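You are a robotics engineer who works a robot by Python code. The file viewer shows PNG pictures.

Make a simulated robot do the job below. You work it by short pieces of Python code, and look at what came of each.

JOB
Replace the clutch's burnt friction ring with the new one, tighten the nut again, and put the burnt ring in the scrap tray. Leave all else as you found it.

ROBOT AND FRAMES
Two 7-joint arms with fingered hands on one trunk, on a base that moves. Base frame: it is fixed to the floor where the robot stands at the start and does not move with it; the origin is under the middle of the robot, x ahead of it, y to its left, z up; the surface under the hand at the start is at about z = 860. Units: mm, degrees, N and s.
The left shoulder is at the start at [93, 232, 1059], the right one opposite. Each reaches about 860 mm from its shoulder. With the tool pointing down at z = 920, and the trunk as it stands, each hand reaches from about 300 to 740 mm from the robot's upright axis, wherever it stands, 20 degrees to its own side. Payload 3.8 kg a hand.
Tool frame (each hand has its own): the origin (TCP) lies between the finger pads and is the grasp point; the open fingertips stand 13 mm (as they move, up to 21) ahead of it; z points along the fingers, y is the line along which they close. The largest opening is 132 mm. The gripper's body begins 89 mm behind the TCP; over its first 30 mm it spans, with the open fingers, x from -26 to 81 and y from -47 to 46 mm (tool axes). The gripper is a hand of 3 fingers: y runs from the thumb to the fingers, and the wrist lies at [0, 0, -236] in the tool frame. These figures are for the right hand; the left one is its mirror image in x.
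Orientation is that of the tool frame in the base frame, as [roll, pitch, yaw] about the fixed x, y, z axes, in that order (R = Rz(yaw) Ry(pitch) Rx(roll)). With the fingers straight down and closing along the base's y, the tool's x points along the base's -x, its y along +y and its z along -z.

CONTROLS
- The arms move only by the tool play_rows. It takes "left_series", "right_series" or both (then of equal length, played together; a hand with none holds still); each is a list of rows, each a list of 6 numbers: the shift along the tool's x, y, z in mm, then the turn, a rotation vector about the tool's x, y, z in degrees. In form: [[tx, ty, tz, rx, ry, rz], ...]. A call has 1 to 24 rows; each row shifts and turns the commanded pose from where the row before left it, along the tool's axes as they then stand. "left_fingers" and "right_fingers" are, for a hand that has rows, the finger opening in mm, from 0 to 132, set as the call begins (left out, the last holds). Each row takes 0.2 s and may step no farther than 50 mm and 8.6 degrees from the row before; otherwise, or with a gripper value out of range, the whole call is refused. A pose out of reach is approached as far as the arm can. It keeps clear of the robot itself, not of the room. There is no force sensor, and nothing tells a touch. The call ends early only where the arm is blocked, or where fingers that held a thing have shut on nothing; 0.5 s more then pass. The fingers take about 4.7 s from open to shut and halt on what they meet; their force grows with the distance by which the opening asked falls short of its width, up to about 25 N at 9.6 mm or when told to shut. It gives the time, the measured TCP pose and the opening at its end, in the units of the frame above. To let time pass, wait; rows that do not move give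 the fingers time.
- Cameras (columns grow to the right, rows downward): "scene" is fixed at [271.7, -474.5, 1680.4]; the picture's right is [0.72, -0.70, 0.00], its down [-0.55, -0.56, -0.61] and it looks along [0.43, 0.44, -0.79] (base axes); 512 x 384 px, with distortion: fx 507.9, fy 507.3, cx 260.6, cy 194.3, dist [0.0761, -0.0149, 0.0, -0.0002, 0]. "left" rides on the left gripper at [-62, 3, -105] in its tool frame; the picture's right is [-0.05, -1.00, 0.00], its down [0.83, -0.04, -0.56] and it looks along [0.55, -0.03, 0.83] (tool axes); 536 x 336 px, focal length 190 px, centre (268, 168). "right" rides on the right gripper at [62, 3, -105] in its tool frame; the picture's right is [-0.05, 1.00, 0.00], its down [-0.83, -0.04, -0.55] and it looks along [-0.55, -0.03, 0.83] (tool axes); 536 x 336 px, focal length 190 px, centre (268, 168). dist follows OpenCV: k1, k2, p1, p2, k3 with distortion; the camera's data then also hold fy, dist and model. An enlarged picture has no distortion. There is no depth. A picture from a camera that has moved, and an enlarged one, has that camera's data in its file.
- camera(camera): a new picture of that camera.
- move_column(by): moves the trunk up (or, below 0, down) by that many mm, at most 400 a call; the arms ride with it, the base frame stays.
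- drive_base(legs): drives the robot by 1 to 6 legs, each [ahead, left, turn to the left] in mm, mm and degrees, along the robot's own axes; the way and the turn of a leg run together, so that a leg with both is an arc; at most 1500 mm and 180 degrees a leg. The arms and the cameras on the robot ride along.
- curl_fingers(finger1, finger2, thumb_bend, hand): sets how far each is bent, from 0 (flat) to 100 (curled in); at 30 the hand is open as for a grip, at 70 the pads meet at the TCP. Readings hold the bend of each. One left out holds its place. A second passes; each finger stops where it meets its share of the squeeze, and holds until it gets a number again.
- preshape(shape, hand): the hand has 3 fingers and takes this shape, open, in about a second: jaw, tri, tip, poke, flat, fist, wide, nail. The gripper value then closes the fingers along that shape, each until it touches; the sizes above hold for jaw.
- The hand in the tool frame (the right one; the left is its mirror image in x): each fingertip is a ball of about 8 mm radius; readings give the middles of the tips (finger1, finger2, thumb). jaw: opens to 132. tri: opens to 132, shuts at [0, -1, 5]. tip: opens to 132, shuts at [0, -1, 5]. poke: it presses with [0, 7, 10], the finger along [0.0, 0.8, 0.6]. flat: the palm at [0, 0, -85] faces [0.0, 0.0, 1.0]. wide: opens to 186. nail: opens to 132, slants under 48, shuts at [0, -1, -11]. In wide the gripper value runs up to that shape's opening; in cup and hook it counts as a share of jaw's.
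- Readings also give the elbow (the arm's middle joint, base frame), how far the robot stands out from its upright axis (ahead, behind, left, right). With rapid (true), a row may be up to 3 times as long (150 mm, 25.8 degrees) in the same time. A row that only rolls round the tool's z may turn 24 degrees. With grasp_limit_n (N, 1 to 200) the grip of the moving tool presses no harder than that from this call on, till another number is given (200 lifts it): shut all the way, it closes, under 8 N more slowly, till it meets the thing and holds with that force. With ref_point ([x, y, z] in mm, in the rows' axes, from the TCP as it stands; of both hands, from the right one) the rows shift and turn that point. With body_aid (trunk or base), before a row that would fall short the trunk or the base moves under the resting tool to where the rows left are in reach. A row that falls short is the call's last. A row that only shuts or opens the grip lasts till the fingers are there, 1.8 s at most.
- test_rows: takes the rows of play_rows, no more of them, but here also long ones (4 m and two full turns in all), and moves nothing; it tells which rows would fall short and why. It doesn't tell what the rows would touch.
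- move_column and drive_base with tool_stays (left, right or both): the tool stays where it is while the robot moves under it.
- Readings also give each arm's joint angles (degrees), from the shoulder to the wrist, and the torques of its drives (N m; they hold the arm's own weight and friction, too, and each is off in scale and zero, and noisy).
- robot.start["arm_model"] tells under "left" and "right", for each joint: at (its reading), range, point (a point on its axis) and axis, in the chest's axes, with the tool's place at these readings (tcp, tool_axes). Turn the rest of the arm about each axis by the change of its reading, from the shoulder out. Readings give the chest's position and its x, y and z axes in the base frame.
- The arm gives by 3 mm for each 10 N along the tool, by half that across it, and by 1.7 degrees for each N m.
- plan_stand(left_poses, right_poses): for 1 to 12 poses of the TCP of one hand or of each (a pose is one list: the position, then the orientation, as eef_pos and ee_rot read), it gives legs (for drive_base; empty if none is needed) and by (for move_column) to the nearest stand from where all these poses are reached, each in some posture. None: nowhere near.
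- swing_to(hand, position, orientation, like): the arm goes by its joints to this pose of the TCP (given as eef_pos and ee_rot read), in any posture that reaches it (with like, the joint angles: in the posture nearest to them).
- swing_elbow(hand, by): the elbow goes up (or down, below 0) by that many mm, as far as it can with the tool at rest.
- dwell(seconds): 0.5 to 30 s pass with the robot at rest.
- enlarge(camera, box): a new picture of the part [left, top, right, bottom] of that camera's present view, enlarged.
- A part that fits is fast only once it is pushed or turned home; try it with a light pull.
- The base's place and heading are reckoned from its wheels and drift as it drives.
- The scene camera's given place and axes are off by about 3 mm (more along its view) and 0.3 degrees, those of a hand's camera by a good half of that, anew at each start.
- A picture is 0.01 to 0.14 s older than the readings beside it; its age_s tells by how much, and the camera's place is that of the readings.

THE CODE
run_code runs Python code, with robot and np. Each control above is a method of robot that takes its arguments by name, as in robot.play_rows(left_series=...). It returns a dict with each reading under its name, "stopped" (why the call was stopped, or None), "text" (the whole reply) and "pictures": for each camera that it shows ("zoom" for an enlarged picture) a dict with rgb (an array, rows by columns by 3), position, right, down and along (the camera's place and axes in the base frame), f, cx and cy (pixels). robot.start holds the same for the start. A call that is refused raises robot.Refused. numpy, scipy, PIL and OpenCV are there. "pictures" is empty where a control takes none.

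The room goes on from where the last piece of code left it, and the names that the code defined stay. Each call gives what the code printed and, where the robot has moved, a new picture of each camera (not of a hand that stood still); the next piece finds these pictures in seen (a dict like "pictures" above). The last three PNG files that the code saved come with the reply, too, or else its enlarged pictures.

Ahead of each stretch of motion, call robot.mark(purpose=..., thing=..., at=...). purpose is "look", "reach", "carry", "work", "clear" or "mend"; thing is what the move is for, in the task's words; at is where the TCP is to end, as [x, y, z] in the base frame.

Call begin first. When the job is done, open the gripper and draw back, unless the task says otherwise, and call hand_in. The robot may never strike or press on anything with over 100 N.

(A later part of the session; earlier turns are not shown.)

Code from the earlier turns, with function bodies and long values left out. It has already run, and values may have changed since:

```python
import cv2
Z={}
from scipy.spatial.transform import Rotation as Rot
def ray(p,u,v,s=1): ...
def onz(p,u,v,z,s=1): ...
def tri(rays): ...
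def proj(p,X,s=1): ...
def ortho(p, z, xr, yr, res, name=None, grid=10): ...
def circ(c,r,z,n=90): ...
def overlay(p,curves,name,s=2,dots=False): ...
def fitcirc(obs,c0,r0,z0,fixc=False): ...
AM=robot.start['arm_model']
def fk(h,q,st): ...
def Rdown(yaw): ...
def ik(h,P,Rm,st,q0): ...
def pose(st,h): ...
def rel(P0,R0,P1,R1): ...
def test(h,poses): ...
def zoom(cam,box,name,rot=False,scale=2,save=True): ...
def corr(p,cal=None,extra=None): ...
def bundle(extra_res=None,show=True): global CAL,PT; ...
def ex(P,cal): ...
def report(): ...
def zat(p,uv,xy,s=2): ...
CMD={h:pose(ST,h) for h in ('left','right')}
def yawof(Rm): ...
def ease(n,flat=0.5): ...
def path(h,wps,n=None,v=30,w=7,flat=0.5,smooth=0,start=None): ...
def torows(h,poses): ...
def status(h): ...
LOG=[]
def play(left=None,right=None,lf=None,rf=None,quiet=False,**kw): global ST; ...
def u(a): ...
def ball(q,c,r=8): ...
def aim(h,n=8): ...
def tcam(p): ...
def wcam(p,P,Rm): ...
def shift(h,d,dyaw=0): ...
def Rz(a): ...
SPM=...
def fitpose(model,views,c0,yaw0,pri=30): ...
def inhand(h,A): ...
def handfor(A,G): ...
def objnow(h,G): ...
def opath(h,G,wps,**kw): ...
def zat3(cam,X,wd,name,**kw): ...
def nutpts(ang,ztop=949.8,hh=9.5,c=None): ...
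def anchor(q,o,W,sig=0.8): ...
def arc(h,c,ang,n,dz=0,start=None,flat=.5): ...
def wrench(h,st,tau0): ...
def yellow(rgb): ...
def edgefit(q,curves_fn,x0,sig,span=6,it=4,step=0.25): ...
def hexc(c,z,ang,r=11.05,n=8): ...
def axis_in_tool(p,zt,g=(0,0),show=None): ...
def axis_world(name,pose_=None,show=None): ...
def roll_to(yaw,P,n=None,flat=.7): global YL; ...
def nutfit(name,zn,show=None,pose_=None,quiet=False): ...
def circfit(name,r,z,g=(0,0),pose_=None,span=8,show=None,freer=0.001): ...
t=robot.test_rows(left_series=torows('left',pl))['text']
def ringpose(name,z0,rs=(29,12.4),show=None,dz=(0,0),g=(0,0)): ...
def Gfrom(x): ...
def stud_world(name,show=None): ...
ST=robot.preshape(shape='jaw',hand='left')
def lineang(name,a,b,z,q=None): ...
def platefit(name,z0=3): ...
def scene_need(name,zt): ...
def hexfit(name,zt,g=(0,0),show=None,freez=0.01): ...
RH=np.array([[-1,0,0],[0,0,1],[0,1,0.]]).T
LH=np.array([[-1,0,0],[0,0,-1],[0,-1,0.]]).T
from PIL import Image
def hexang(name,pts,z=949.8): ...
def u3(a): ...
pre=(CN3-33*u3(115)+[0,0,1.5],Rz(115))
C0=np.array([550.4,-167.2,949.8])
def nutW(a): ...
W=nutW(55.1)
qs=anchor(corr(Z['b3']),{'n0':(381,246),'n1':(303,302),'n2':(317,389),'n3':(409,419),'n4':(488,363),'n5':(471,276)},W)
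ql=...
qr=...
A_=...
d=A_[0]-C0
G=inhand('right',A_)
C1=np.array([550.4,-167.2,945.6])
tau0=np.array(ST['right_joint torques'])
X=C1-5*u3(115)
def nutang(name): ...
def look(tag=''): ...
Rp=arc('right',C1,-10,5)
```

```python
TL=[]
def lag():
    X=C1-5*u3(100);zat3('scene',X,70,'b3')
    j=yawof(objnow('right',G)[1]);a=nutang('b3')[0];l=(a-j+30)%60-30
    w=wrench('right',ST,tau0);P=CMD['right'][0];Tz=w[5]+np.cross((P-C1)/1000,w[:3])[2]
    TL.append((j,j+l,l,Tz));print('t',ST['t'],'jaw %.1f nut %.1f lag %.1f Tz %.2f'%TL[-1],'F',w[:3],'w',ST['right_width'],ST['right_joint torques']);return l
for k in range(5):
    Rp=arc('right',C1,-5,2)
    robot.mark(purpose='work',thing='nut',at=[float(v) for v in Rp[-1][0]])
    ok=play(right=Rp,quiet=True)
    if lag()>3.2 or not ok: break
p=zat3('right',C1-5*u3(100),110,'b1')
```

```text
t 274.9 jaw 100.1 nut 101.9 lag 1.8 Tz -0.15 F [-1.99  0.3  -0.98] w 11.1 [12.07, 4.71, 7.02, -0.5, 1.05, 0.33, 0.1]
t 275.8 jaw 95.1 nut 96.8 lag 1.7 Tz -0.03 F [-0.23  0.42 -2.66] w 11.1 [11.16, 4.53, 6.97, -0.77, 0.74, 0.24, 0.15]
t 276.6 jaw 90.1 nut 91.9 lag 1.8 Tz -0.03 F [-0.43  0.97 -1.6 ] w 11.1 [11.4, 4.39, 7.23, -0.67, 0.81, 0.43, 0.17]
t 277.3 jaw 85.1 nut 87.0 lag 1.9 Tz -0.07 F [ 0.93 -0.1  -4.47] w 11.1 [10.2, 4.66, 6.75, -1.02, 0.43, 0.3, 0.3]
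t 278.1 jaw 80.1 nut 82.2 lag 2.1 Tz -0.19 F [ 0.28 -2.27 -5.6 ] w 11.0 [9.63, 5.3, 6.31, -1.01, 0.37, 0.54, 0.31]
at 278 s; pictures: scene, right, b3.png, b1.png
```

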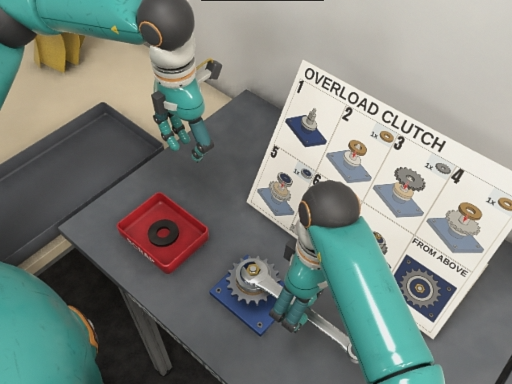

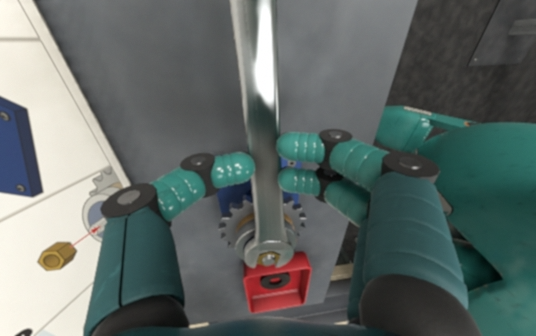

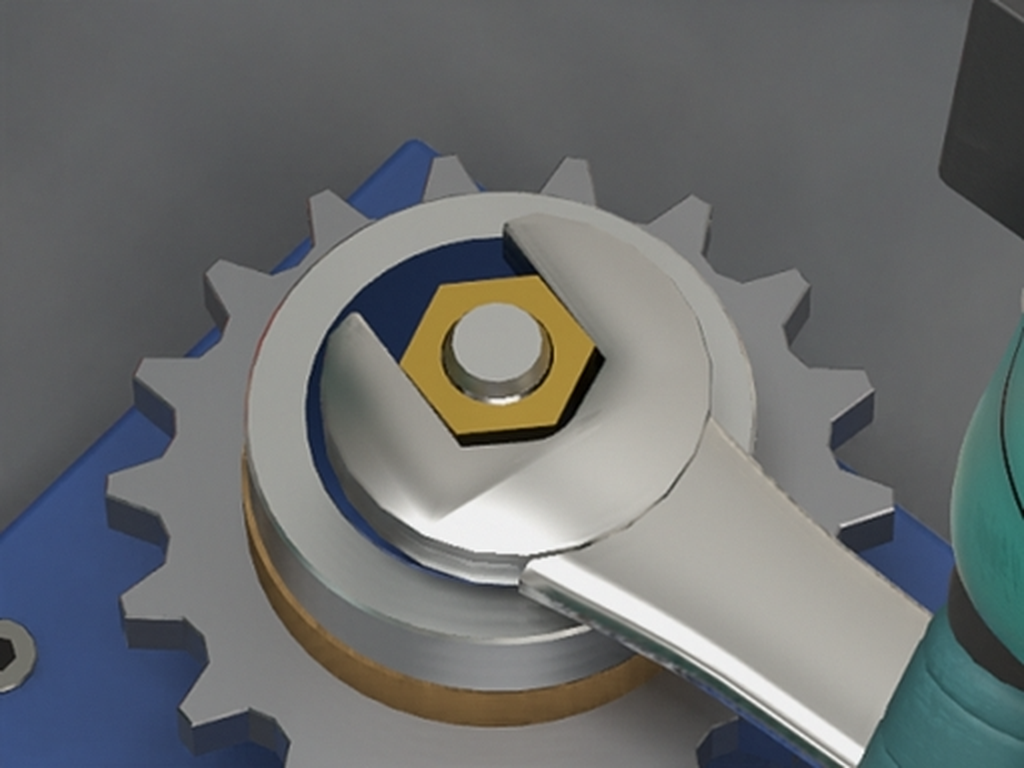

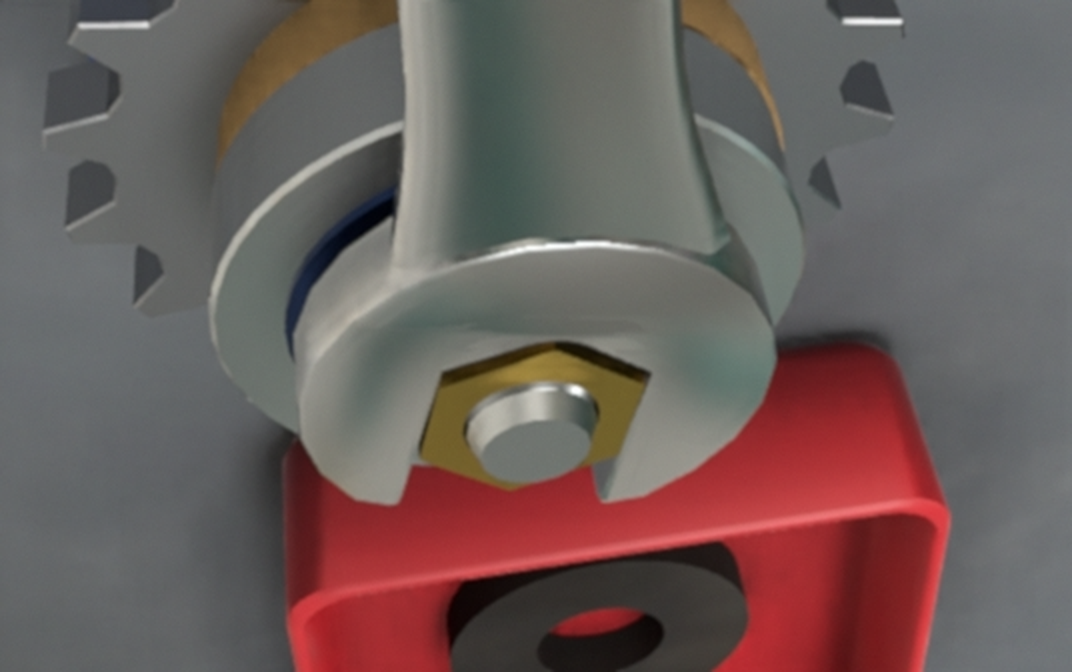

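```python
for k in range(5):
    Rp=arc('right',C1,-5,2)
    robot.mark(purpose='work',thing='nut',at=[float(v) for v in Rp[-1][0]])
    ok=play(right=Rp,quiet=True)
    if abs(lag()-2)>1.4 or not ok: break
p=zat3('right',C1-5*u3(100),110,'b1')
p=zat3('left',C1-5*u3(100),110,'b2')
```

```text
t 278.8 jaw 75.1 nut 77.4 lag 2.3 Tz -0.07 F [ 1.06 -1.01 -5.17] w 11.0 [9.53, 4.83, 6.4, -1.07, 0.67, 0.49, 0.31]
t 279.7 jaw 70.1 nut 72.6 lag 2.5 Tz 0.07 F [ 1.65 -0.54 -4.32] w 11.0 [9.99, 4.7, 6.34, -1.13, 0.72, 0.52, 0.25]
t 280.3 jaw 65.1 nut 67.6 lag 2.5 Tz 0.10 F [ 1.6  -1.98 -5.  ] w 11.0 [9.51, 5.01, 5.53, -1.06, 0.85, 0.98, 0.26]
t 281.1 jaw 60.1 nut 62.8 lag 2.7 Tz 0.04 F [ 3.01  2.1  -7.74] w 11.0 [8.56, 3.71, 5.85, -0.9, 0.74, 0.38, 0.43]
t 282.1 jaw 55.1 nut 57.6 lag 2.5 Tz 0.18 F [ 3.74  2.54 -8.03] w 11.1 [8.29, 3.41, 5.14, -0.86, 1.15, 0.54, 0.37]
at 282 s; pictures: scene, right, b3.png, b1.png, b2.png
```

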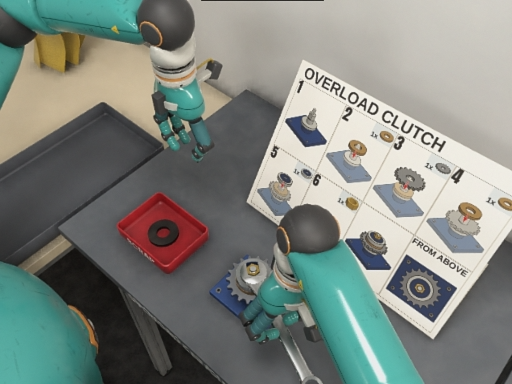

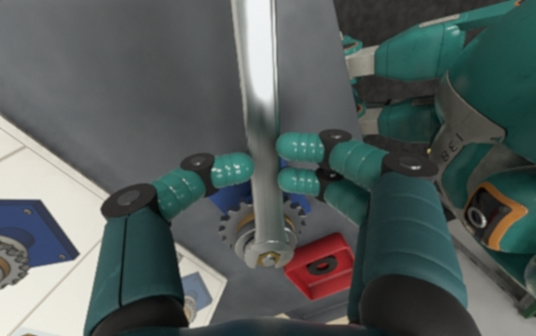

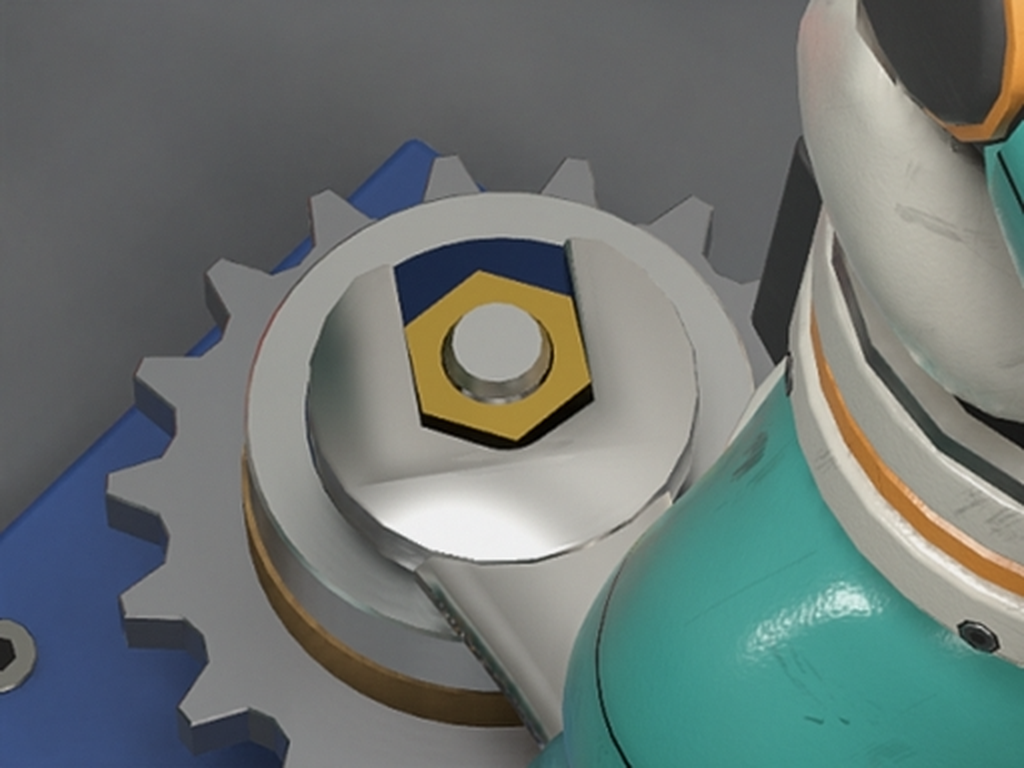

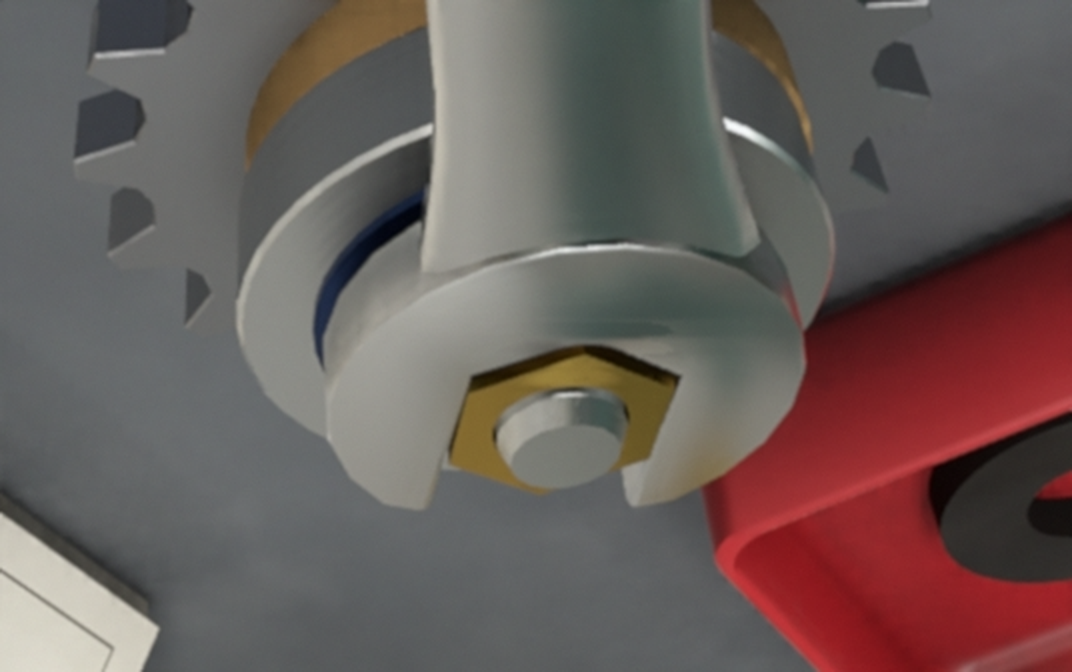

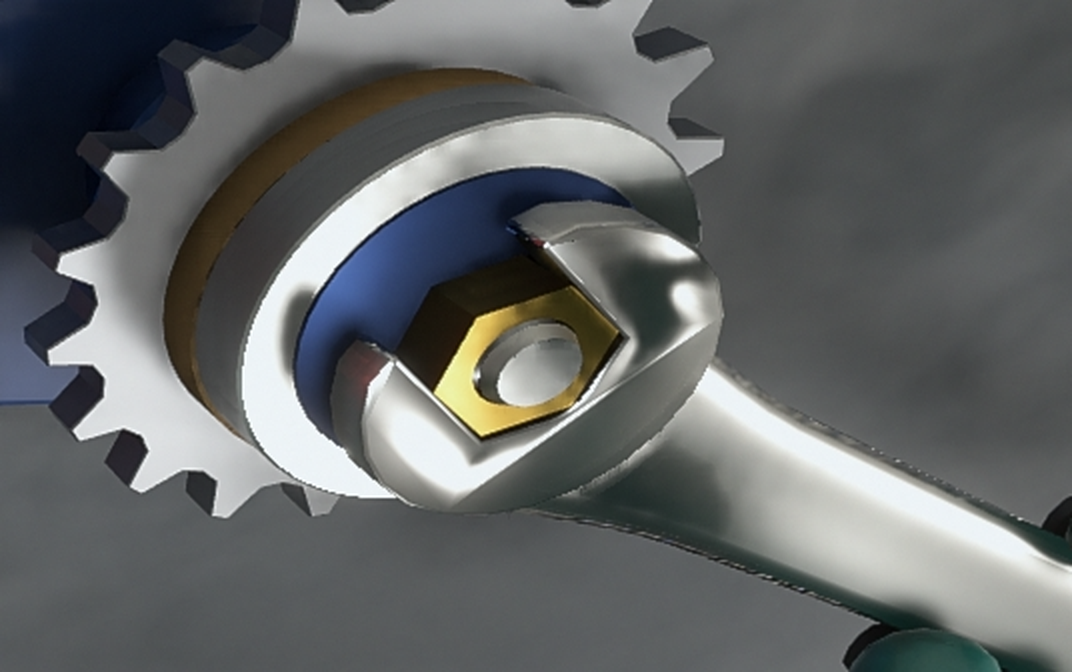

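```python
def nutT(st,t0=(0.0,0.1,0.21)):
    h='right';q=np.array(st[h+'_joint angles']);p0,r0,_=fk(h,q,st);J=[]
    for i in range(4,7):
        qq=q.copy();qq[i]+=.01;p,r,_=fk(h,qq,st);J.append(np.r_[(p-p0)/1000,Rot.from_matrix(r@r0.T).as_rotvec()]/np.radians(.01))
    J=np.array(J)[:,[0,1,5]];x=np.linalg.solve(J,np.array(st[h+'_joint torques'][4:])-t0)
    d=(np.array(st['right_eef_pos'])-C1)/1000
    e=d[:2]/np.linalg.norm(d[:2])
    return x[2]+d[0]*x[1]-d[1]*x[0],x[:2]@e,e[0]*x[1]-e[1]*x[0],x[2]
for st,c in LOG:
    if 40<st['t']<61 or st['t']>266: print(st['t'],'yaw %.1f'%yawof(c['right'][1]),'T %.2f Frad %.1f Ftan %.1f Mz %.2f'%nutT(st),st['right_joint torques'][4:],st['right_joint angles'][4:])
print(ST['text'])
```

```text
40.8 yaw 270.7 T 0.11 Frad -0.1 Ftan 0.2 Mz 0.05 [-0.04, 0.05, 0.16] [-76.2, 82.4, 42.2]
42.7 yaw 270.9 T -0.02 Frad -0.7 Ftan -0.4 Mz 0.05 [0.16, 0.03, 0.16] [-72.5, 83.6, 47.0]
46.0 yaw 230.0 T 0.01 Frad 0.2 Ftan -0.6 Mz 0.09 [0.16, 0.1, 0.12] [-62.6, 95.6, 114.6]
47.7 yaw 229.6 T -0.01 Frad -0.2 Ftan -0.9 Mz 0.09 [0.17, -0.03, 0.12] [-64.0, 95.9, 118.7]
50.0 yaw 235.6 T 0.29 Frad -2.6 Ftan 0.1 Mz 0.28 [-0.2, -0.46, -0.07] [-65.1, 97.0, 112.8]
51.6 yaw 243.6 T 0.18 Frad -0.5 Ftan -0.5 Mz 0.24 [0.14, -0.04, -0.03] [-66.5, 97.9, 101.8]
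54.7 yaw 293.6 T 0.23 Frad -4.3 Ftan -1.4 Mz 0.38 [1.05, -0.3, -0.17] [-74.4, 102.8, 41.6]
59.4 yaw 268.2 T 0.04 Frad -0.1 Ftan 0.2 Mz -0.01 [-0.01, 0.04, 0.22] [-67.9, 100.0, 44.0]
60.9 yaw 268.2 T 0.09 Frad -0.1 Ftan 0.3 Mz 0.02 [-0.03, 0.04, 0.19] [-67.9, 100.0, 44.0]
267.9 yaw 273.7 T 0.05 Frad -0.1 Ftan 0.2 Mz 0.00 [-0.01, 0.05, 0.21] [-78.1, 86.4, 38.5]
271.4 yaw 311.1 T -0.07 Frad -0.1 Ftan -0.3 Mz -0.03 [0.04, 0.15, 0.24] [-73.2, 104.9, 15.9]
272.9 yaw 311.2 T -0.09 Frad -2.2 Ftan -1.7 Mz 0.08 [0.62, 0.25, 0.13] [-72.0, 105.4, 21.4]
274.2 yaw 301.2 T -0.22 Frad -3.6 Ftan -2.5 Mz 0.03 [1.0, 0.1, 0.18] [-70.0, 104.2, 31.6]
274.9 yaw 296.2 T -0.25 Frad -2.9 Ftan -3.6 Mz 0.11 [1.05, 0.33, 0.1] [-69.0, 103.6, 36.5]
275.8 yaw 291.2 T -0.21 Frad -1.9 Ftan -2.7 Mz 0.06 [0.74, 0.24, 0.15] [-68.1, 103.0, 41.9]
276.6 yaw 286.2 T -0.32 Frad -1.2 Ftan -3.6 Mz 0.04 [0.81, 0.43, 0.17] [-67.0, 102.2, 47.1]
277.3 yaw 281.2 T -0.30 Frad -0.4 Ftan -2.1 Mz -0.09 [0.43, 0.3, 0.3] [-66.1, 101.2, 52.5]
278.1 yaw 276.2 T -0.35 Frad 0.8 Ftan -2.4 Mz -0.10 [0.37, 0.54, 0.31] [-65.1, 100.5, 57.9]
278.8 yaw 271.2 T -0.44 Frad 0.4 Ftan -3.4 Mz -0.10 [0.67, 0.49, 0.31] [-64.2, 99.5, 63.3]
279.7 yaw 266.2 T -0.40 Frad 0.7 Ftan -3.5 Mz -0.04 [0.72, 0.52, 0.25] [-63.4, 98.5, 68.9]
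280.3 yaw 261.2 T -0.50 Frad 2.8 Ftan -4.5 Mz -0.05 [0.85, 0.98, 0.26] [-62.5, 97.8, 74.6]
281.1 yaw 256.2 T -0.57 Frad 0.9 Ftan -3.4 Mz -0.22 [0.74, 0.38, 0.43] [-61.7, 95.7, 80.0]
282.1 yaw 251.2 T -0.67 Frad 1.8 Ftan -5.0 Mz -0.16 [1.15, 0.54, 0.37] [-60.8, 94.6, 86.2]
t: 282.1
left_eef_pos: [590.8, 28.1, 1060.7]
left_ee_rot: [179.7, 0.5, -179.9]
left_width: 27.5
left_shape: jaw
left_bend: [62.0, 62.0, 61.0]
left_fingertips: [[-12.3, 22.1, 6.3], [12.4, 21.4, 5.1], [0.3, -23.4, 3.7]]
left_joint angles: [145.6, 56.4, -78.2, 94.7, -59.9, 101.5, -16.7]
left_joint torques: [16.02, 4.15, 3.79, -2.47, 0.13, -0.16, 0.2]
left_elbow: [482.3, 297.7, 1225.2]
right_eef_pos: [514.1, -261.7, 942.5]
right_ee_rot: [172.1, 0.3, -108.9]
right_width: 11.1
right_shape: nail
right_bend: [72.0, 72.0, 56.0]
right_fingertips: [[12.4, 13.9, -10.2], [-11.3, 14.4, -10.3], [-0.3, -16.0, -12.1]]
right_joint angles: [122.2, 87.7, -70.4, 125.0, -60.8, 94.6, 86.2]
right_joint torques: [8.29, 3.41, 5.14, -0.86, 1.15, 0.54, 0.37]
right_elbow: [401.8, -532.8, 1143.5]
right joints allow a turn about the tool's z of: [90.0, -260.0]
trunk travel left (down, up): [-346.0, 135.0]
robot x, y, heading: [128.3, -40.6, 0.3]
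stands out: [546.0, 280.0, 400.0, 557.0]
chest position: [178.9, -43.6, 1045.1]
chest axes: [[0.8714, 0.0041, -0.4905], [-0.0047, 1.0, 0.0], [0.4905, 0.0023, 0.8714]]
at 282 s; pictures: none, as the robot has not moved
```

```python
print([(k,p['cam'],p['st']['t'],round(p['f'])) for k,p in Z.items() if p['st']['t']<52])
t=test('right',arc('right',C1,-60,12,flat=1));print(t[:600])
print(AM['right']['range'])
```

```text
Traceback (most recent call last):
  File "code106", line 1, in <module>
    print([(k,p['cam'],p['st']['t'],round(p['f'])) for k,p in Z.items() if p['st']['t']<52])
                                                                           ~^^^^^^
KeyError: 'st'
at 282 s; pictures: none, as the robot has not moved
```

```python
print([(k,p.get('cam'),p.get('st',{}).get('t'),round(p['f'])) for k,p in Z.items() if p.get('st',{}).get('t',0)<56])
t=test('right',arc('right',C1,-60,12,flat=.9));print(t[:600])
print(AM['right']['range'])
```

```text
[('r_clutch', 'right', None, 607), ('l_clutch', 'left', None, 638), ('r_span', 'right', None, 509), ('s_ring', 'scene', None, 1774), ('s_sheet2', None, None, 1400), ('s_sheet1', None, None, 2171), ('s_clutch', 'scene', None, 1785), ('s_tray', None, None, 1860), ('r_other', None, None, 319), ('l_base', None, None, 375), ('s_legs', None, None, 1153), ('r_clutch1', 'right', 4.5, 607), ('l_clutch1', 'left', 4.5, 750), ('r_span1', 'right', 4.5, 509), ('l_span1', 'left', 4.5, 1130), ('s_span1', 'scene', 4.5, 3044), ('r_ring1', 'right', 4.5, 1130), ('s_sheet3', 'scene', 8.6, 1773), ('r_fing', 'right', 8.6, 456), ('s_clutch2', 'scene', 8.6, 2066), ('r_span2', 'right', 8.6, 245), ('r_fing2', 'right', 10.1, 456), ('r_fing3', 'right', 12.0, 354), ('l_span2', 'left', 12.0, 1130), ('r_fing4', 'right', 13.5, 354), ('l_span3',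 'left', 13.5, 1130), ('s_span3', 'scene', 13.5, 3044), ('r_span4', 'right', 17.1, 220), ('l_span4', 'left', 17.1, 1130), ('s_span4', 'scene', 17.1, 3044), ('r_thumb', 'right', 17.1, 981), ('l_thumb', 'left', 17.1, 1993), ('r_fing5', 'right', 24.8, 354), ('l_span5', 'left', 24.8, 1139), ('r_fing6', 'right', 27.2, 354), ('l_span6', 'left', 27.2, 1139), ('r_fing7', 'right', 28.7, 354), ('l_span7', 'left', 28.7, 1139), ('s_span7', 'scene', 28.7, 3044), ('r_fing8', 'right', 36.3, 354), ('r_fing9', 'right', 39.2, 354), ('l_span9', 'left', 39.2, 1139), ('s_span9', 'scene', 39.2, 3044), ('r_fing10', 'right', 40.8, 354), ('l_span10', 'left', 40.8, 1139), ('s_span10', 'scene', 40.8, 3044), ('r_fing11', 'right', 42.7, 354), ('l_span11', 'left', 42.7, 874), ('s_span11', 'scene', 42.7, 3042), ('s_ins1', 'scene', 46.0, 3016), ('l_ins1', 'left', 46.0, 1130), ('r_ins1', 'right', 46.0, 1130), ('l_ins2', 'left', 47.7, 1130), ('r_ins2', 'right', 47.7, 1119), ('l_t1', 'left', 50.0, 1119), ('r_t1', 'right', 50.0, 1130), ('r_fing12', 'right', 50.0, 354), ('l_t2', 'left', 51.6, 1119), ('r_t2', 'right', 51.6, 1130), ('r_fing13', 'right', 51.6, 354), ('l_t3', 'left', 54.7, 1119), ('r_t3', 'right', 54.7, 1130), ('s_t3', 'scene', 54.7, 3025)]
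right [ 450.96 -181.3   943.28] every row is in reach
every row is in reach
right fingertips at the last pose, as now bent (base frame): [[436.0, -171.0, 955.0], [460.0, -166.0, 955.0], [454.0, -198.0, 953.0]]
[[-66.0, 170.0], [-23.0, 147.0], [-147.0, 147.0], [2.0, 144.0], [-164.0, 164.0], [-115.0, 115.0], [-172.0, 172.0]]
at 282 s; pictures: scene
```

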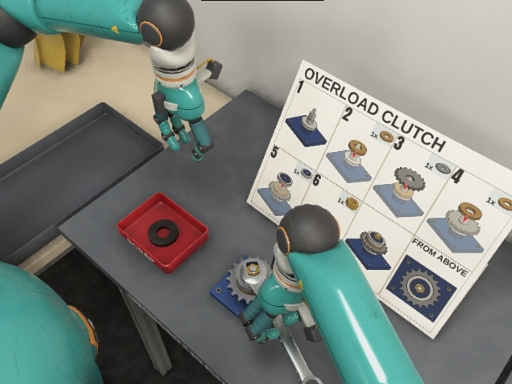

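```python
from scipy.ndimage import map_coordinates
def edge_r(q,img,c,a,r0,span):
    t=np.linspace(-span,span,41);r=r0[:,None]+t
    X=c+np.stack([np.cos(a)[:,None]*r,np.sin(a)[:,None]*r,0*r],-1)
    uv=proj(q,X.reshape(-1,3));v=map_coordinates(img,[uv[:,1],uv[:,0]],order=3).reshape(len(a),-1)
    g=np.clip(-np.diff(v,axis=1),0,None)**2;tm=(t[1:]+t[:-1])/2
    return r0+(g*tm).sum(1)/(g.sum(1)+1e-9)
def gap(name):
    p=dict(Z[name]);p['cam']='scene';q=corr(p);im=p['rgb'].astype(float)
    Z['_']=p;ang,c,_=nutang('_');yel=im[...,0]-im[...,2];blu=im[...,2]
    d=np.radians(np.linspace(-20,20,9));a=np.concatenate([np.radians(ang+30+60*k)+d for k in range(6)]);r0=np.tile(9.55/np.cos(d),6)
    for it in range(4):
        e=edge_r(q,yel,c,a,r0,1.0)-r0;c=c+np.r_[2*(e*np.cos(a)).mean(),2*(e*np.sin(a)).mean(),0]
    s=np.r_[c[:2],952.3];a=np.radians(np.arange(0,360,6.));r0=np.full(60,4.85)
    for it in range(6):
        e=edge_r(q,blu,s,a,r0,.6)-r0;s=s+np.r_[2*(e*np.cos(a)).mean(),2*(e*np.sin(a)).mean(),0]
    v=c-q['position'];k=v[:2]/-v[2]
    dz=(c[:2]-s[:2])@k/(k@k)
    print(name,'ang %.1f'%ang,'nut',c[:2],'stud',s[:2],'r %.2f'%(4.85+e.mean()),'stud above nut %.3f'%(2.5-dz))
for n in ['s_clutch','s_clutch2','s_t3','a4','b3']: gap(n)
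for wd in (80,85,126,146):
    zat3('scene',C1,wd,'tmp',save=False);gap('tmp')
```

```text
s_clutch ang 5.4 nut [ 549.71 -166.75] stud [ 549.72 -166.45] r 4.90 stud above nut 2.911
s_clutch2 ang 4.6 nut [ 550.45 -167.05] stud [ 550.52 -167.02] r 5.02 stud above nut 2.619
s_t3 ang 7.4 nut [ 550.52 -167.1 ] stud [ 550.51 -167.12] r 5.01 stud above nut 2.464
a4 ang 54.6 nut [ 550.48 -167.1 ] stud [ 550.53 -167.09] r 5.00 stud above nut 2.575
b3 ang 57.6 nut [ 550.34 -167.35] stud [ 550.49 -167.18] r 5.01 stud above nut 2.895
tmp ang 57.6 nut [ 550.43 -167.25] stud [ 550.56 -167.08] r 5.00 stud above nut 2.872
tmp ang 57.5 nut [ 550.4  -167.22] stud [ 550.52 -167.06] r 5.00 stud above nut 2.857
tmp ang 57.5 nut [ 550.38 -167.2 ] stud [ 550.52 -167.03] r 5.02 stud above nut 2.900
tmp ang 57.4 nut [ 550.35 -167.18] stud [ 550.48 -167.  ] r 5.02 stud above nut 2.886
at 282 s; pictures: 622_zoom.png, 624_zoom.png, 626_zoom.png
```

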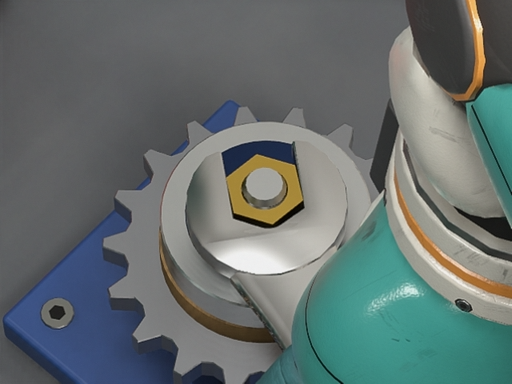

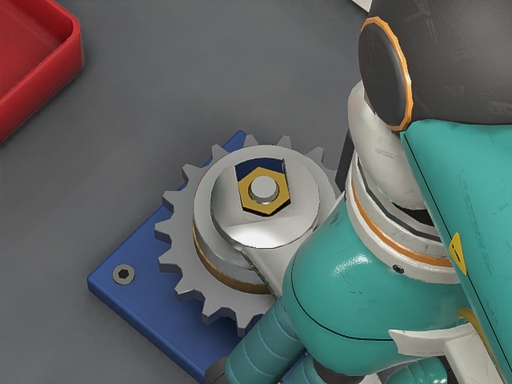

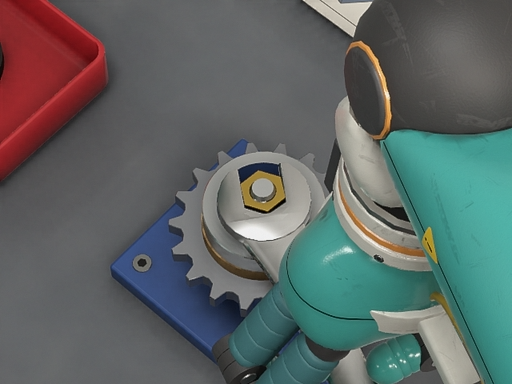

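```python
for k in range(4):
    Rp=arc('right',C1,-5,2,dz=-0.1)
    robot.mark(purpose='work',thing='nut',at=[float(v) for v in Rp[-1][0]])
    ok=play(right=Rp,quiet=True)
    T=nutT(ST);print(ST['t'],'jaw %.1f'%yawof(objnow('right',G)[1]),'T %.2f Frad %.1f Ftan %.1f Mz %.2f'%T,ST['right_width'])
    if abs(T[0])>1.05 or not ok: break
p=zat3('right',C1-5*u3(60),110,'b1')
p=zat3('left',C1-5*u3(100),110,'b2')
p=zat3('right',CMD['right'][0],260,'b4')
```

```text
282.7 jaw 50.1 T -0.70 Frad 3.1 Ftan -4.8 Mz -0.22 11.1
283.4 jaw 45.1 T -0.81 Frad 1.9 Ftan -5.4 Mz -0.27 11.1
284.3 jaw 40.1 T -0.80 Frad 2.4 Ftan -4.6 Mz -0.33 11.0
285.1 jaw 35.1 T -0.79 Frad 3.2 Ftan -4.9 Mz -0.30 11.0
at 285 s; pictures: scene, right, b1.png, b2.png, b4.png
```

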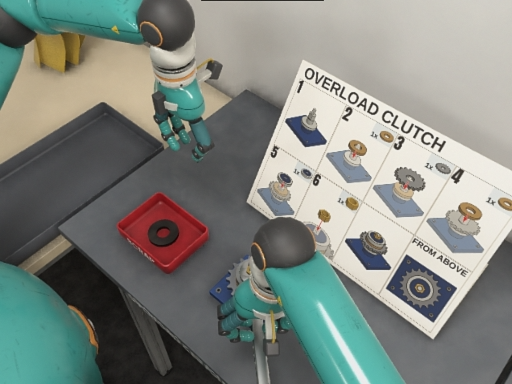

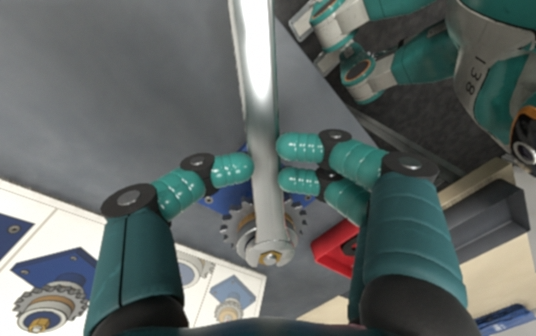

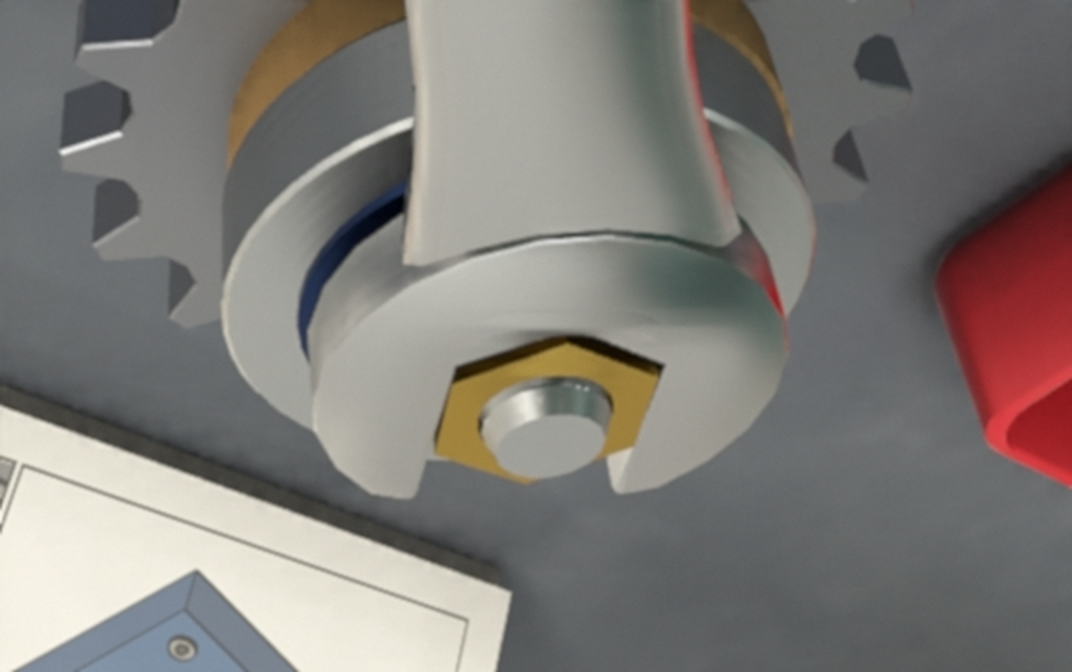

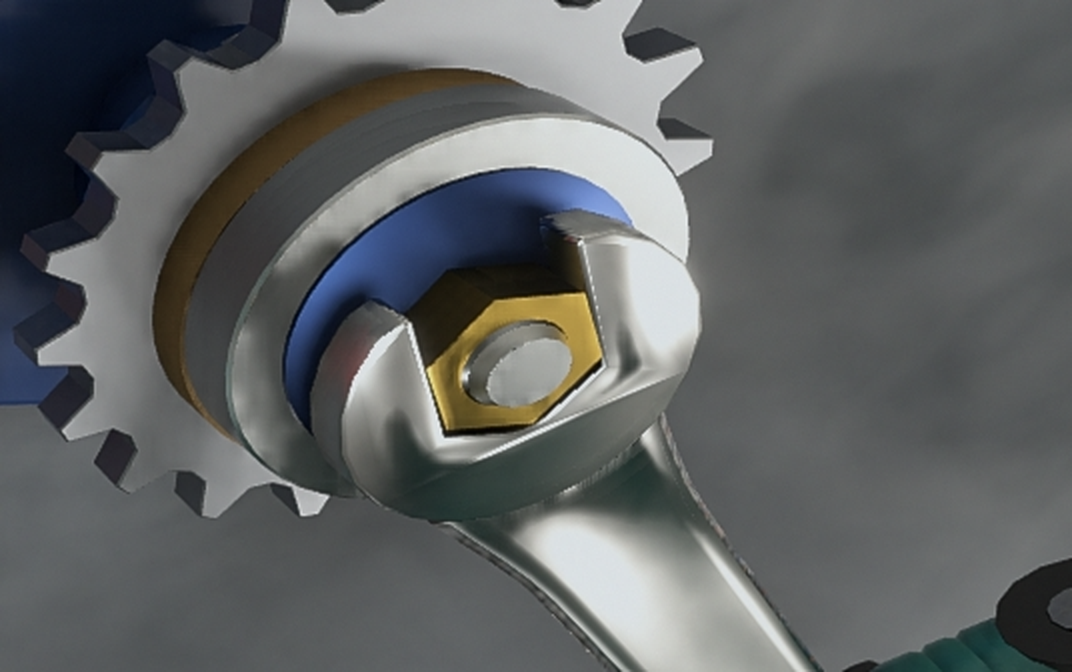

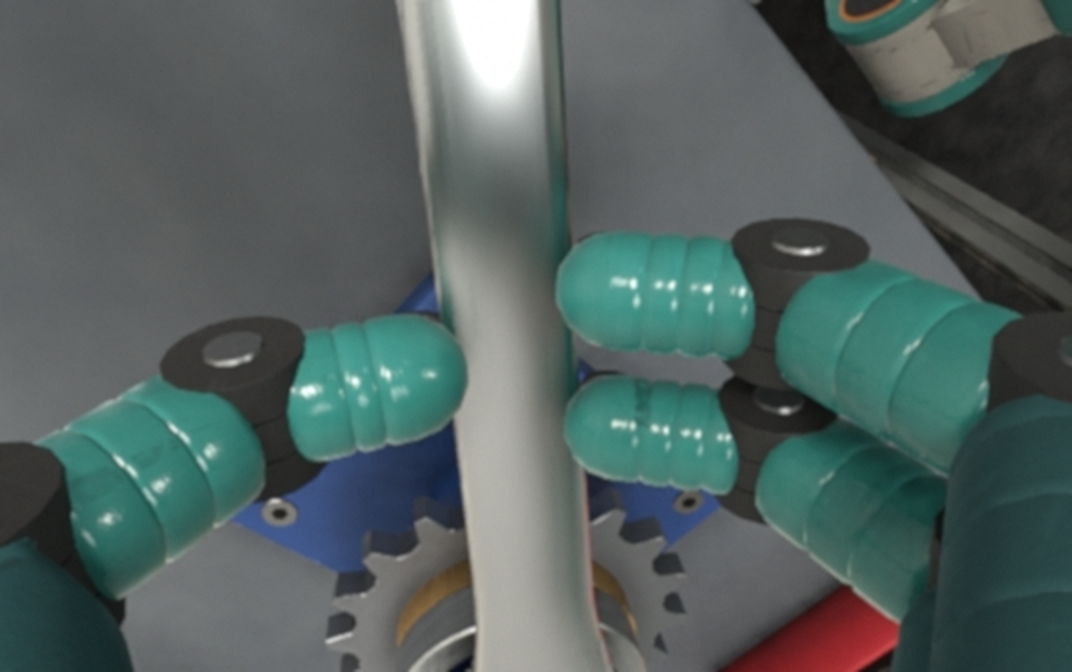

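```python
ims=[Image.fromarray(Z[k]['rgb']).resize((804,504)) for k in ('r_other','l_base','s_legs')]
ims.append(Image.fromarray(robot.start['pictures']['right']['rgb']).resize((804,504)))
M=Image.new('RGB',(1608,1008))
for i,im in enumerate(ims): M.paste(im,(804*(i%2),504*(i//2)))
M.save('m.png')
p=zoom('left',[236,148,536,336],'c1')
p=zoom('right',[290,0,536,154],'c2')
A=np.array([st['right_joint torques'] for st,c in LOG if 70<st['t']<190]);B=np.array([st['right_joint torques'] for st,c in LOG if 197<st['t']<257])
print(A.mean(0)-B.mean(0))
print(robot.plan_stand(left_poses=[[535,-377,874,180,0,262],[535,-377,960,180,0,262]]))
```

```text
[ 0.54  0.26  0.55 -0.19  0.   -0.02 -0.01]
{'stopped': None, 'text': 'legs: [[0.0, -225.0, 0.0]]\nby: 0.0', 'legs': [[0.0, -225.0, 0.0]], 'by': 0.0, 'pictures': {}}
at 285 s; pictures: scene, m.png, c1.png, c2.png
```

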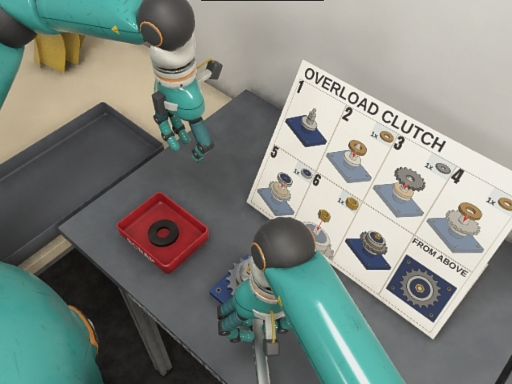

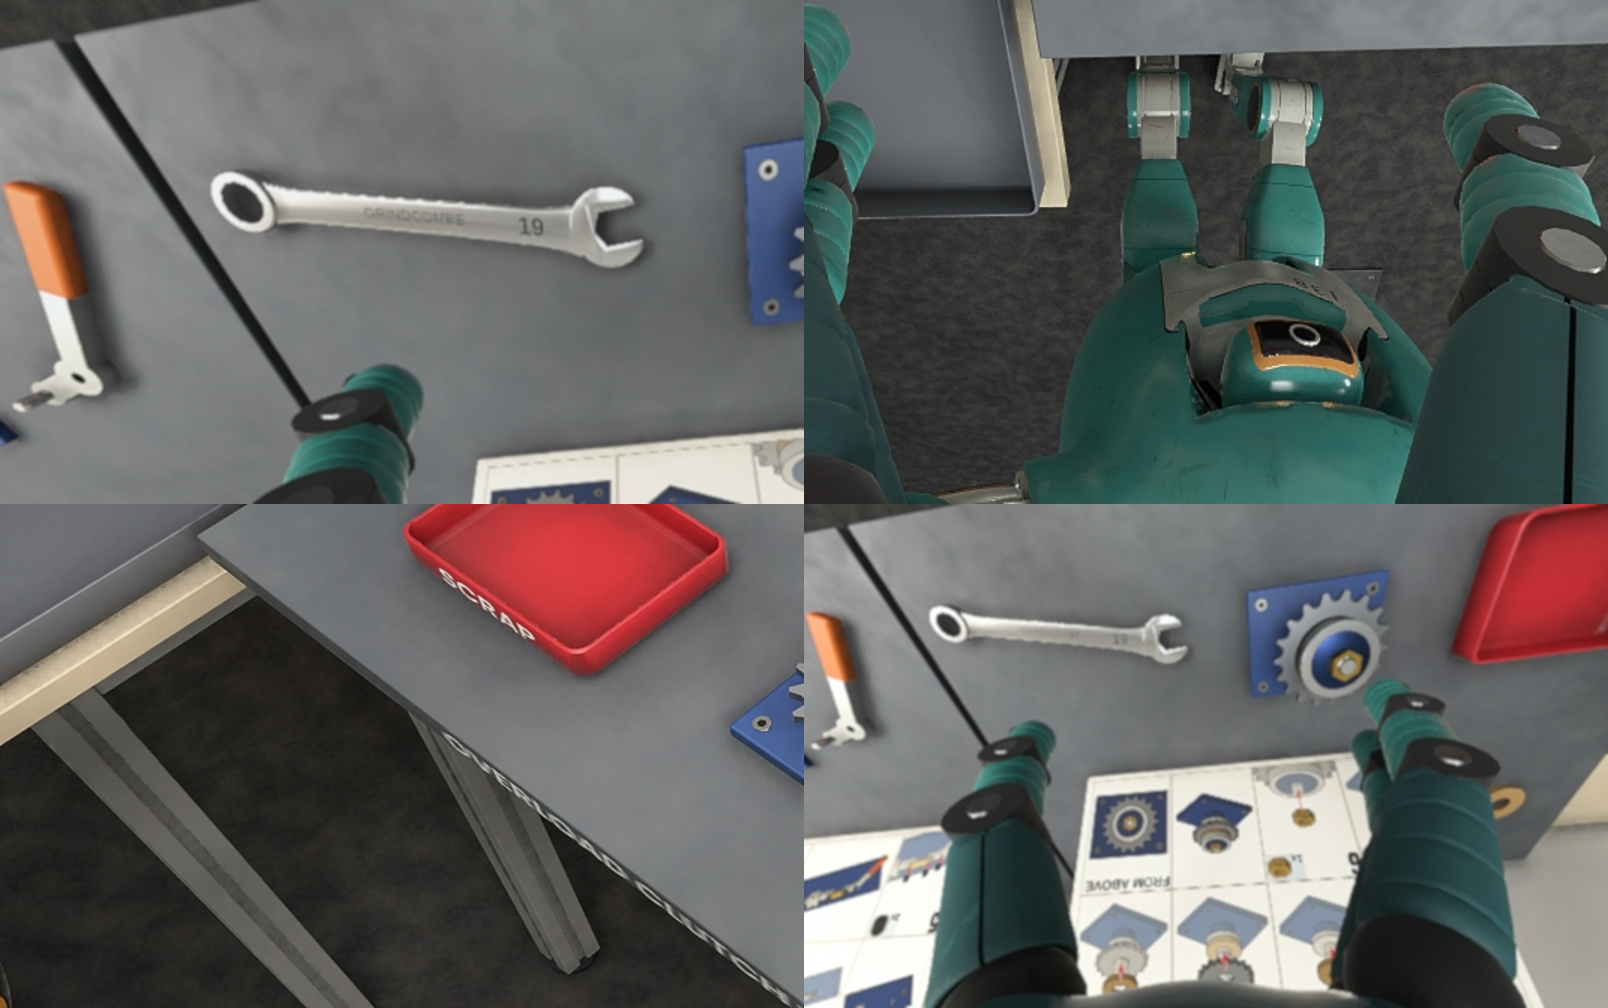

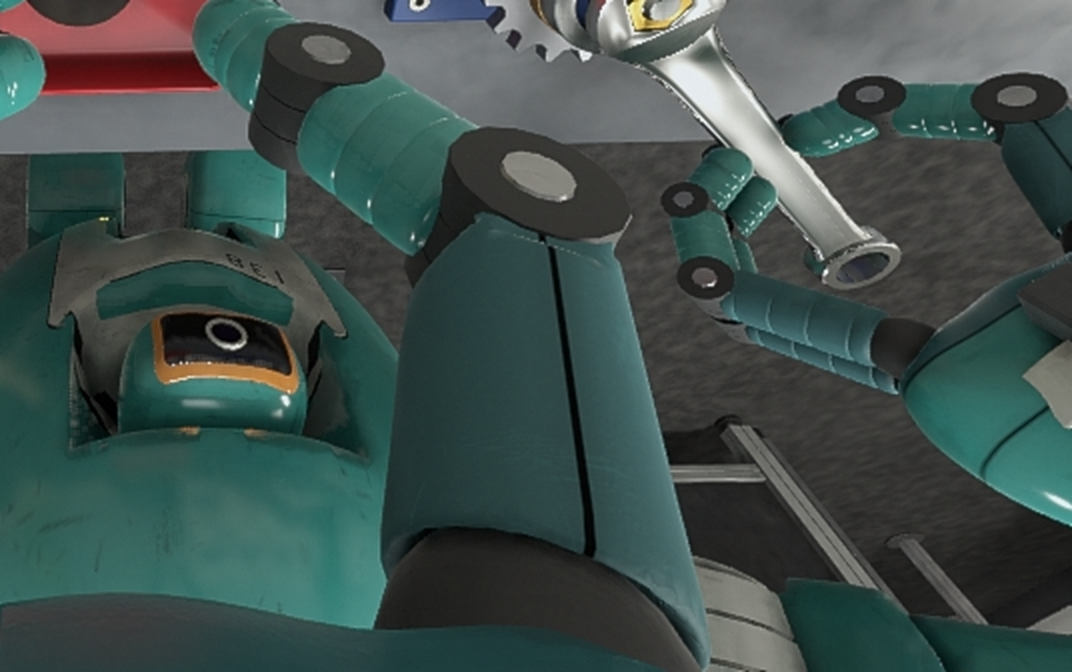

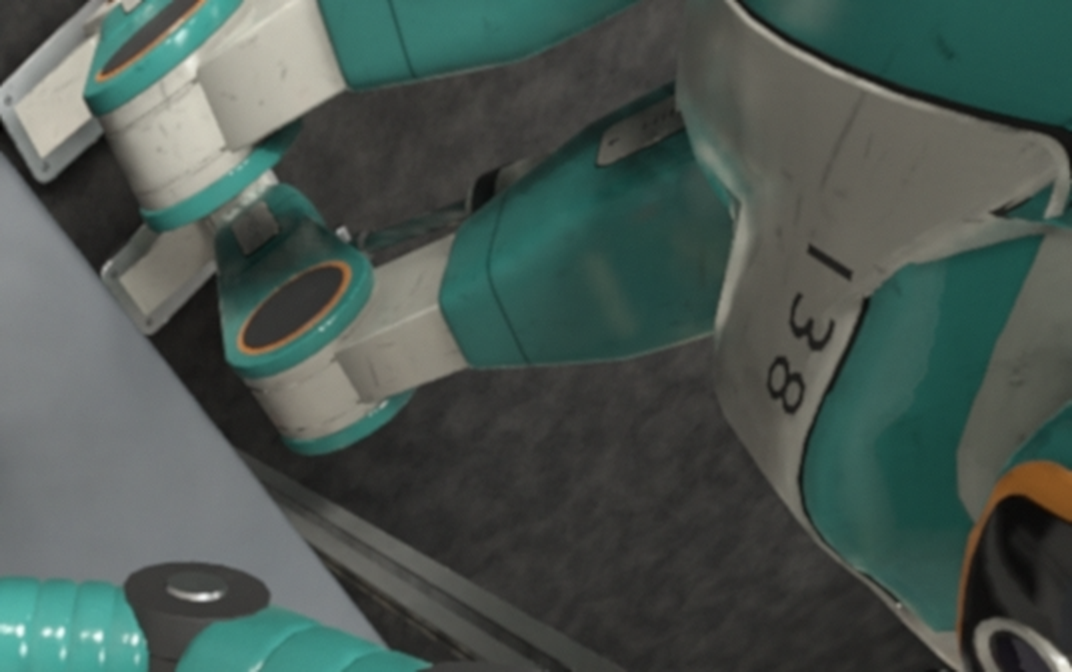

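```python
print('side table legs',onz(corr(Z['c1']),730,425,0,2),onz(corr(Z['c1']),903,542,0,2))
p=Z['s_legs'];H_,W_=p['rgb'].shape[:2];print('bench leg',onz(p,570*W_/804,(955-504)*H_/504,0))
q=corr(Z['c2']);print('toes',onz(q,150,330,0,2),onz(q,105,275,0,2),onz(q,40,180,0,2))
print('leg ray',[onz(q,240,465,z,2) for z in (0,300)],[onz(q,500,650,z,2) for z in (0,300,600)])
print(RH,LH)
def sim(h,poses,st,off=(0,0,0),q=None,every=3):
    q=np.array(st[h+'_joint angles']) if q is None else q
    for i,(P,Rm) in enumerate(poses):
        o=np.array(off,float)
        q,e=ik(h,P+o,Rm,st,q)
        if i%every==0 or i==len(poses)-1: print(i,np.round(P),'q',np.round(q),'err %.1f'%e,'elbow',np.round(fk(h,q,st)[2]-o))
    return q
for dy in (120,):
    off=(0,dy,0)
    HP=np.array([520,-300,1040.])
    print('left');ql_=sim('left',path('left',[(HP+[28,60,0],LH),(HP+[28,5,0],LH)],n=16),ST,off)
    sim('left',path('left',[((535,-377,900),Rdown(262)),((535,-377,874),Rdown(262))],n=16,start=(HP+[28,5,0],LH)),ST,off,q=ql_)
    print('right');sim('right',path('right',[(HP,RH)],n=16),ST,off)
print([(st['t'],st['left_elbow'],np.round(st['left_eef_pos']).tolist()) for st,c in LOG[:3]],robot.start['left_elbow'],robot.start['left_joint angles'],robot.start['left_eef_pos'])
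```

```text
side table legs [-1311.36 -1988.32     0.  ] [-2043.92 -3071.39     0.  ]
bench leg [449.44 162.65   0.  ]
toes [221.26 112.29   0.  ] [230.3  25.4   0. ] [233.76 -99.79   0.  ]
leg ray [array([216.62, 339.81,   0.  ]), array([285.01, 156.77, 300.  ])] [array([ 36.65, 926.3 ,   0.  ]), array([156.76, 574.74, 300.  ]), array([276.86, 223.18, 600.  ])]
[[-1.  0.  0.]
 [ 0.  0.  1.]
 [ 0.  1.  0.]] [[-1.  0.  0.]
 [ 0.  0. -1.]
 [ 0. -1.  0.]]
left
0 [ 590.   27. 1060.] q [144.  75. -79. 102. -60. 104. -28.] err 0.0 elbow [ 432.  269. 1205.]
3 [ 582.  -21. 1056.] q [139.  79. -75. 106. -53.  90. -27.] err 0.0 elbow [ 425.  286. 1190.]
6 [ 570.  -99. 1050.] q [129.  83. -71. 115. -46.  62. -30.] err 0.0 elbow [ 415.  310. 1159.]
9 [ 558. -176. 1045.] q [115.  81. -69. 124. -36.  30. -43.] err 0.0 elbow [ 429.  314. 1116.]
12 [ 548. -254. 1040.] q [ 97.  65. -61. 126. -27.   9. -65.] err 0.0 elbow [ 477.  273. 1022.]
15 [ 548. -295. 1040.] q [103.  59. -67. 123. -28.   3. -64.] err 0.0 elbow [ 503.  237. 1033.]
0 [ 548. -296. 1038.] q [105.  59. -69. 123. -28.   2. -62.] err 0.0 elbow [ 503.  236. 1042.]
3 [ 546. -309. 1015.] q [136.  59. -98. 129. -12. -15. -52.] err 0.0 elbow [ 499.  199. 1169.]
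6 [ 542. -331.  979.] q [ 170.   39. -121.  124.   21.  -15.  -37.] err 0.0 elbow [ 432.   73. 1309.]
9 [ 539. -353.  942.] q [ 163.   28. -107.  105.  108.  -37. -102.] err 0.0 elbow [ 455.   12. 1280.]
12 [ 536. -373.  906.] q [ 156.   11. -104.   75.  131.  -67. -108.] err 0.0 elbow [ 463.  -77. 1222.]
15 [ 535. -377.  874.] q [ 153.    6. -105.   68.  132.  -70. -107.] err 0.0 elbow [ 466.  -98. 1194.]
right
0 [ 484. -243.  944.] q [128.  66. -70. 126. -62.  87. 130.] err 0.0 elbow [ 486. -564. 1153.]
3 [ 489. -252.  959.] q [123.  76. -67. 126. -55.  79. 124.] err 0.0 elbow [ 452. -613. 1140.]
6 [ 499. -266.  983.] q [114.  90. -65. 124. -39.  66. 113.] err 0.0 elbow [ 391. -667. 1125.]
9 [ 508. -281. 1008.] q [104. 101. -67. 124. -17.  55.  96.] err 0.0 elbow [ 335. -694. 1123.]
12 [ 517. -295. 1031.] q [ 97. 108. -73. 127.  11.  50.  75.] err 0.0 elbow [ 299. -704. 1126.]
15 [ 520. -300. 1040.] q [ 95. 110. -75. 128.  22.  50.  67.] err 0.0 elbow [ 290. -706. 1128.]
[(8.6, [489.0, 315.8, 1197.8], [616.0, 84.0, 1100.0]), (10.1, [489.0, 315.8, 1197.8], [616.0, 84.0, 1100.0]), (12.0, [489.0, 315.8, 1197.8], [615.0, 85.0, 1100.0])] [357.3, 356.8, 1198.0] [138.7, 58.8, -64.4, 86.8, -65.6, 115.2, -22.9] [484.1, 125.6, 1100.4]
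at 285 s; pictures: none, as the robot has not moved
```

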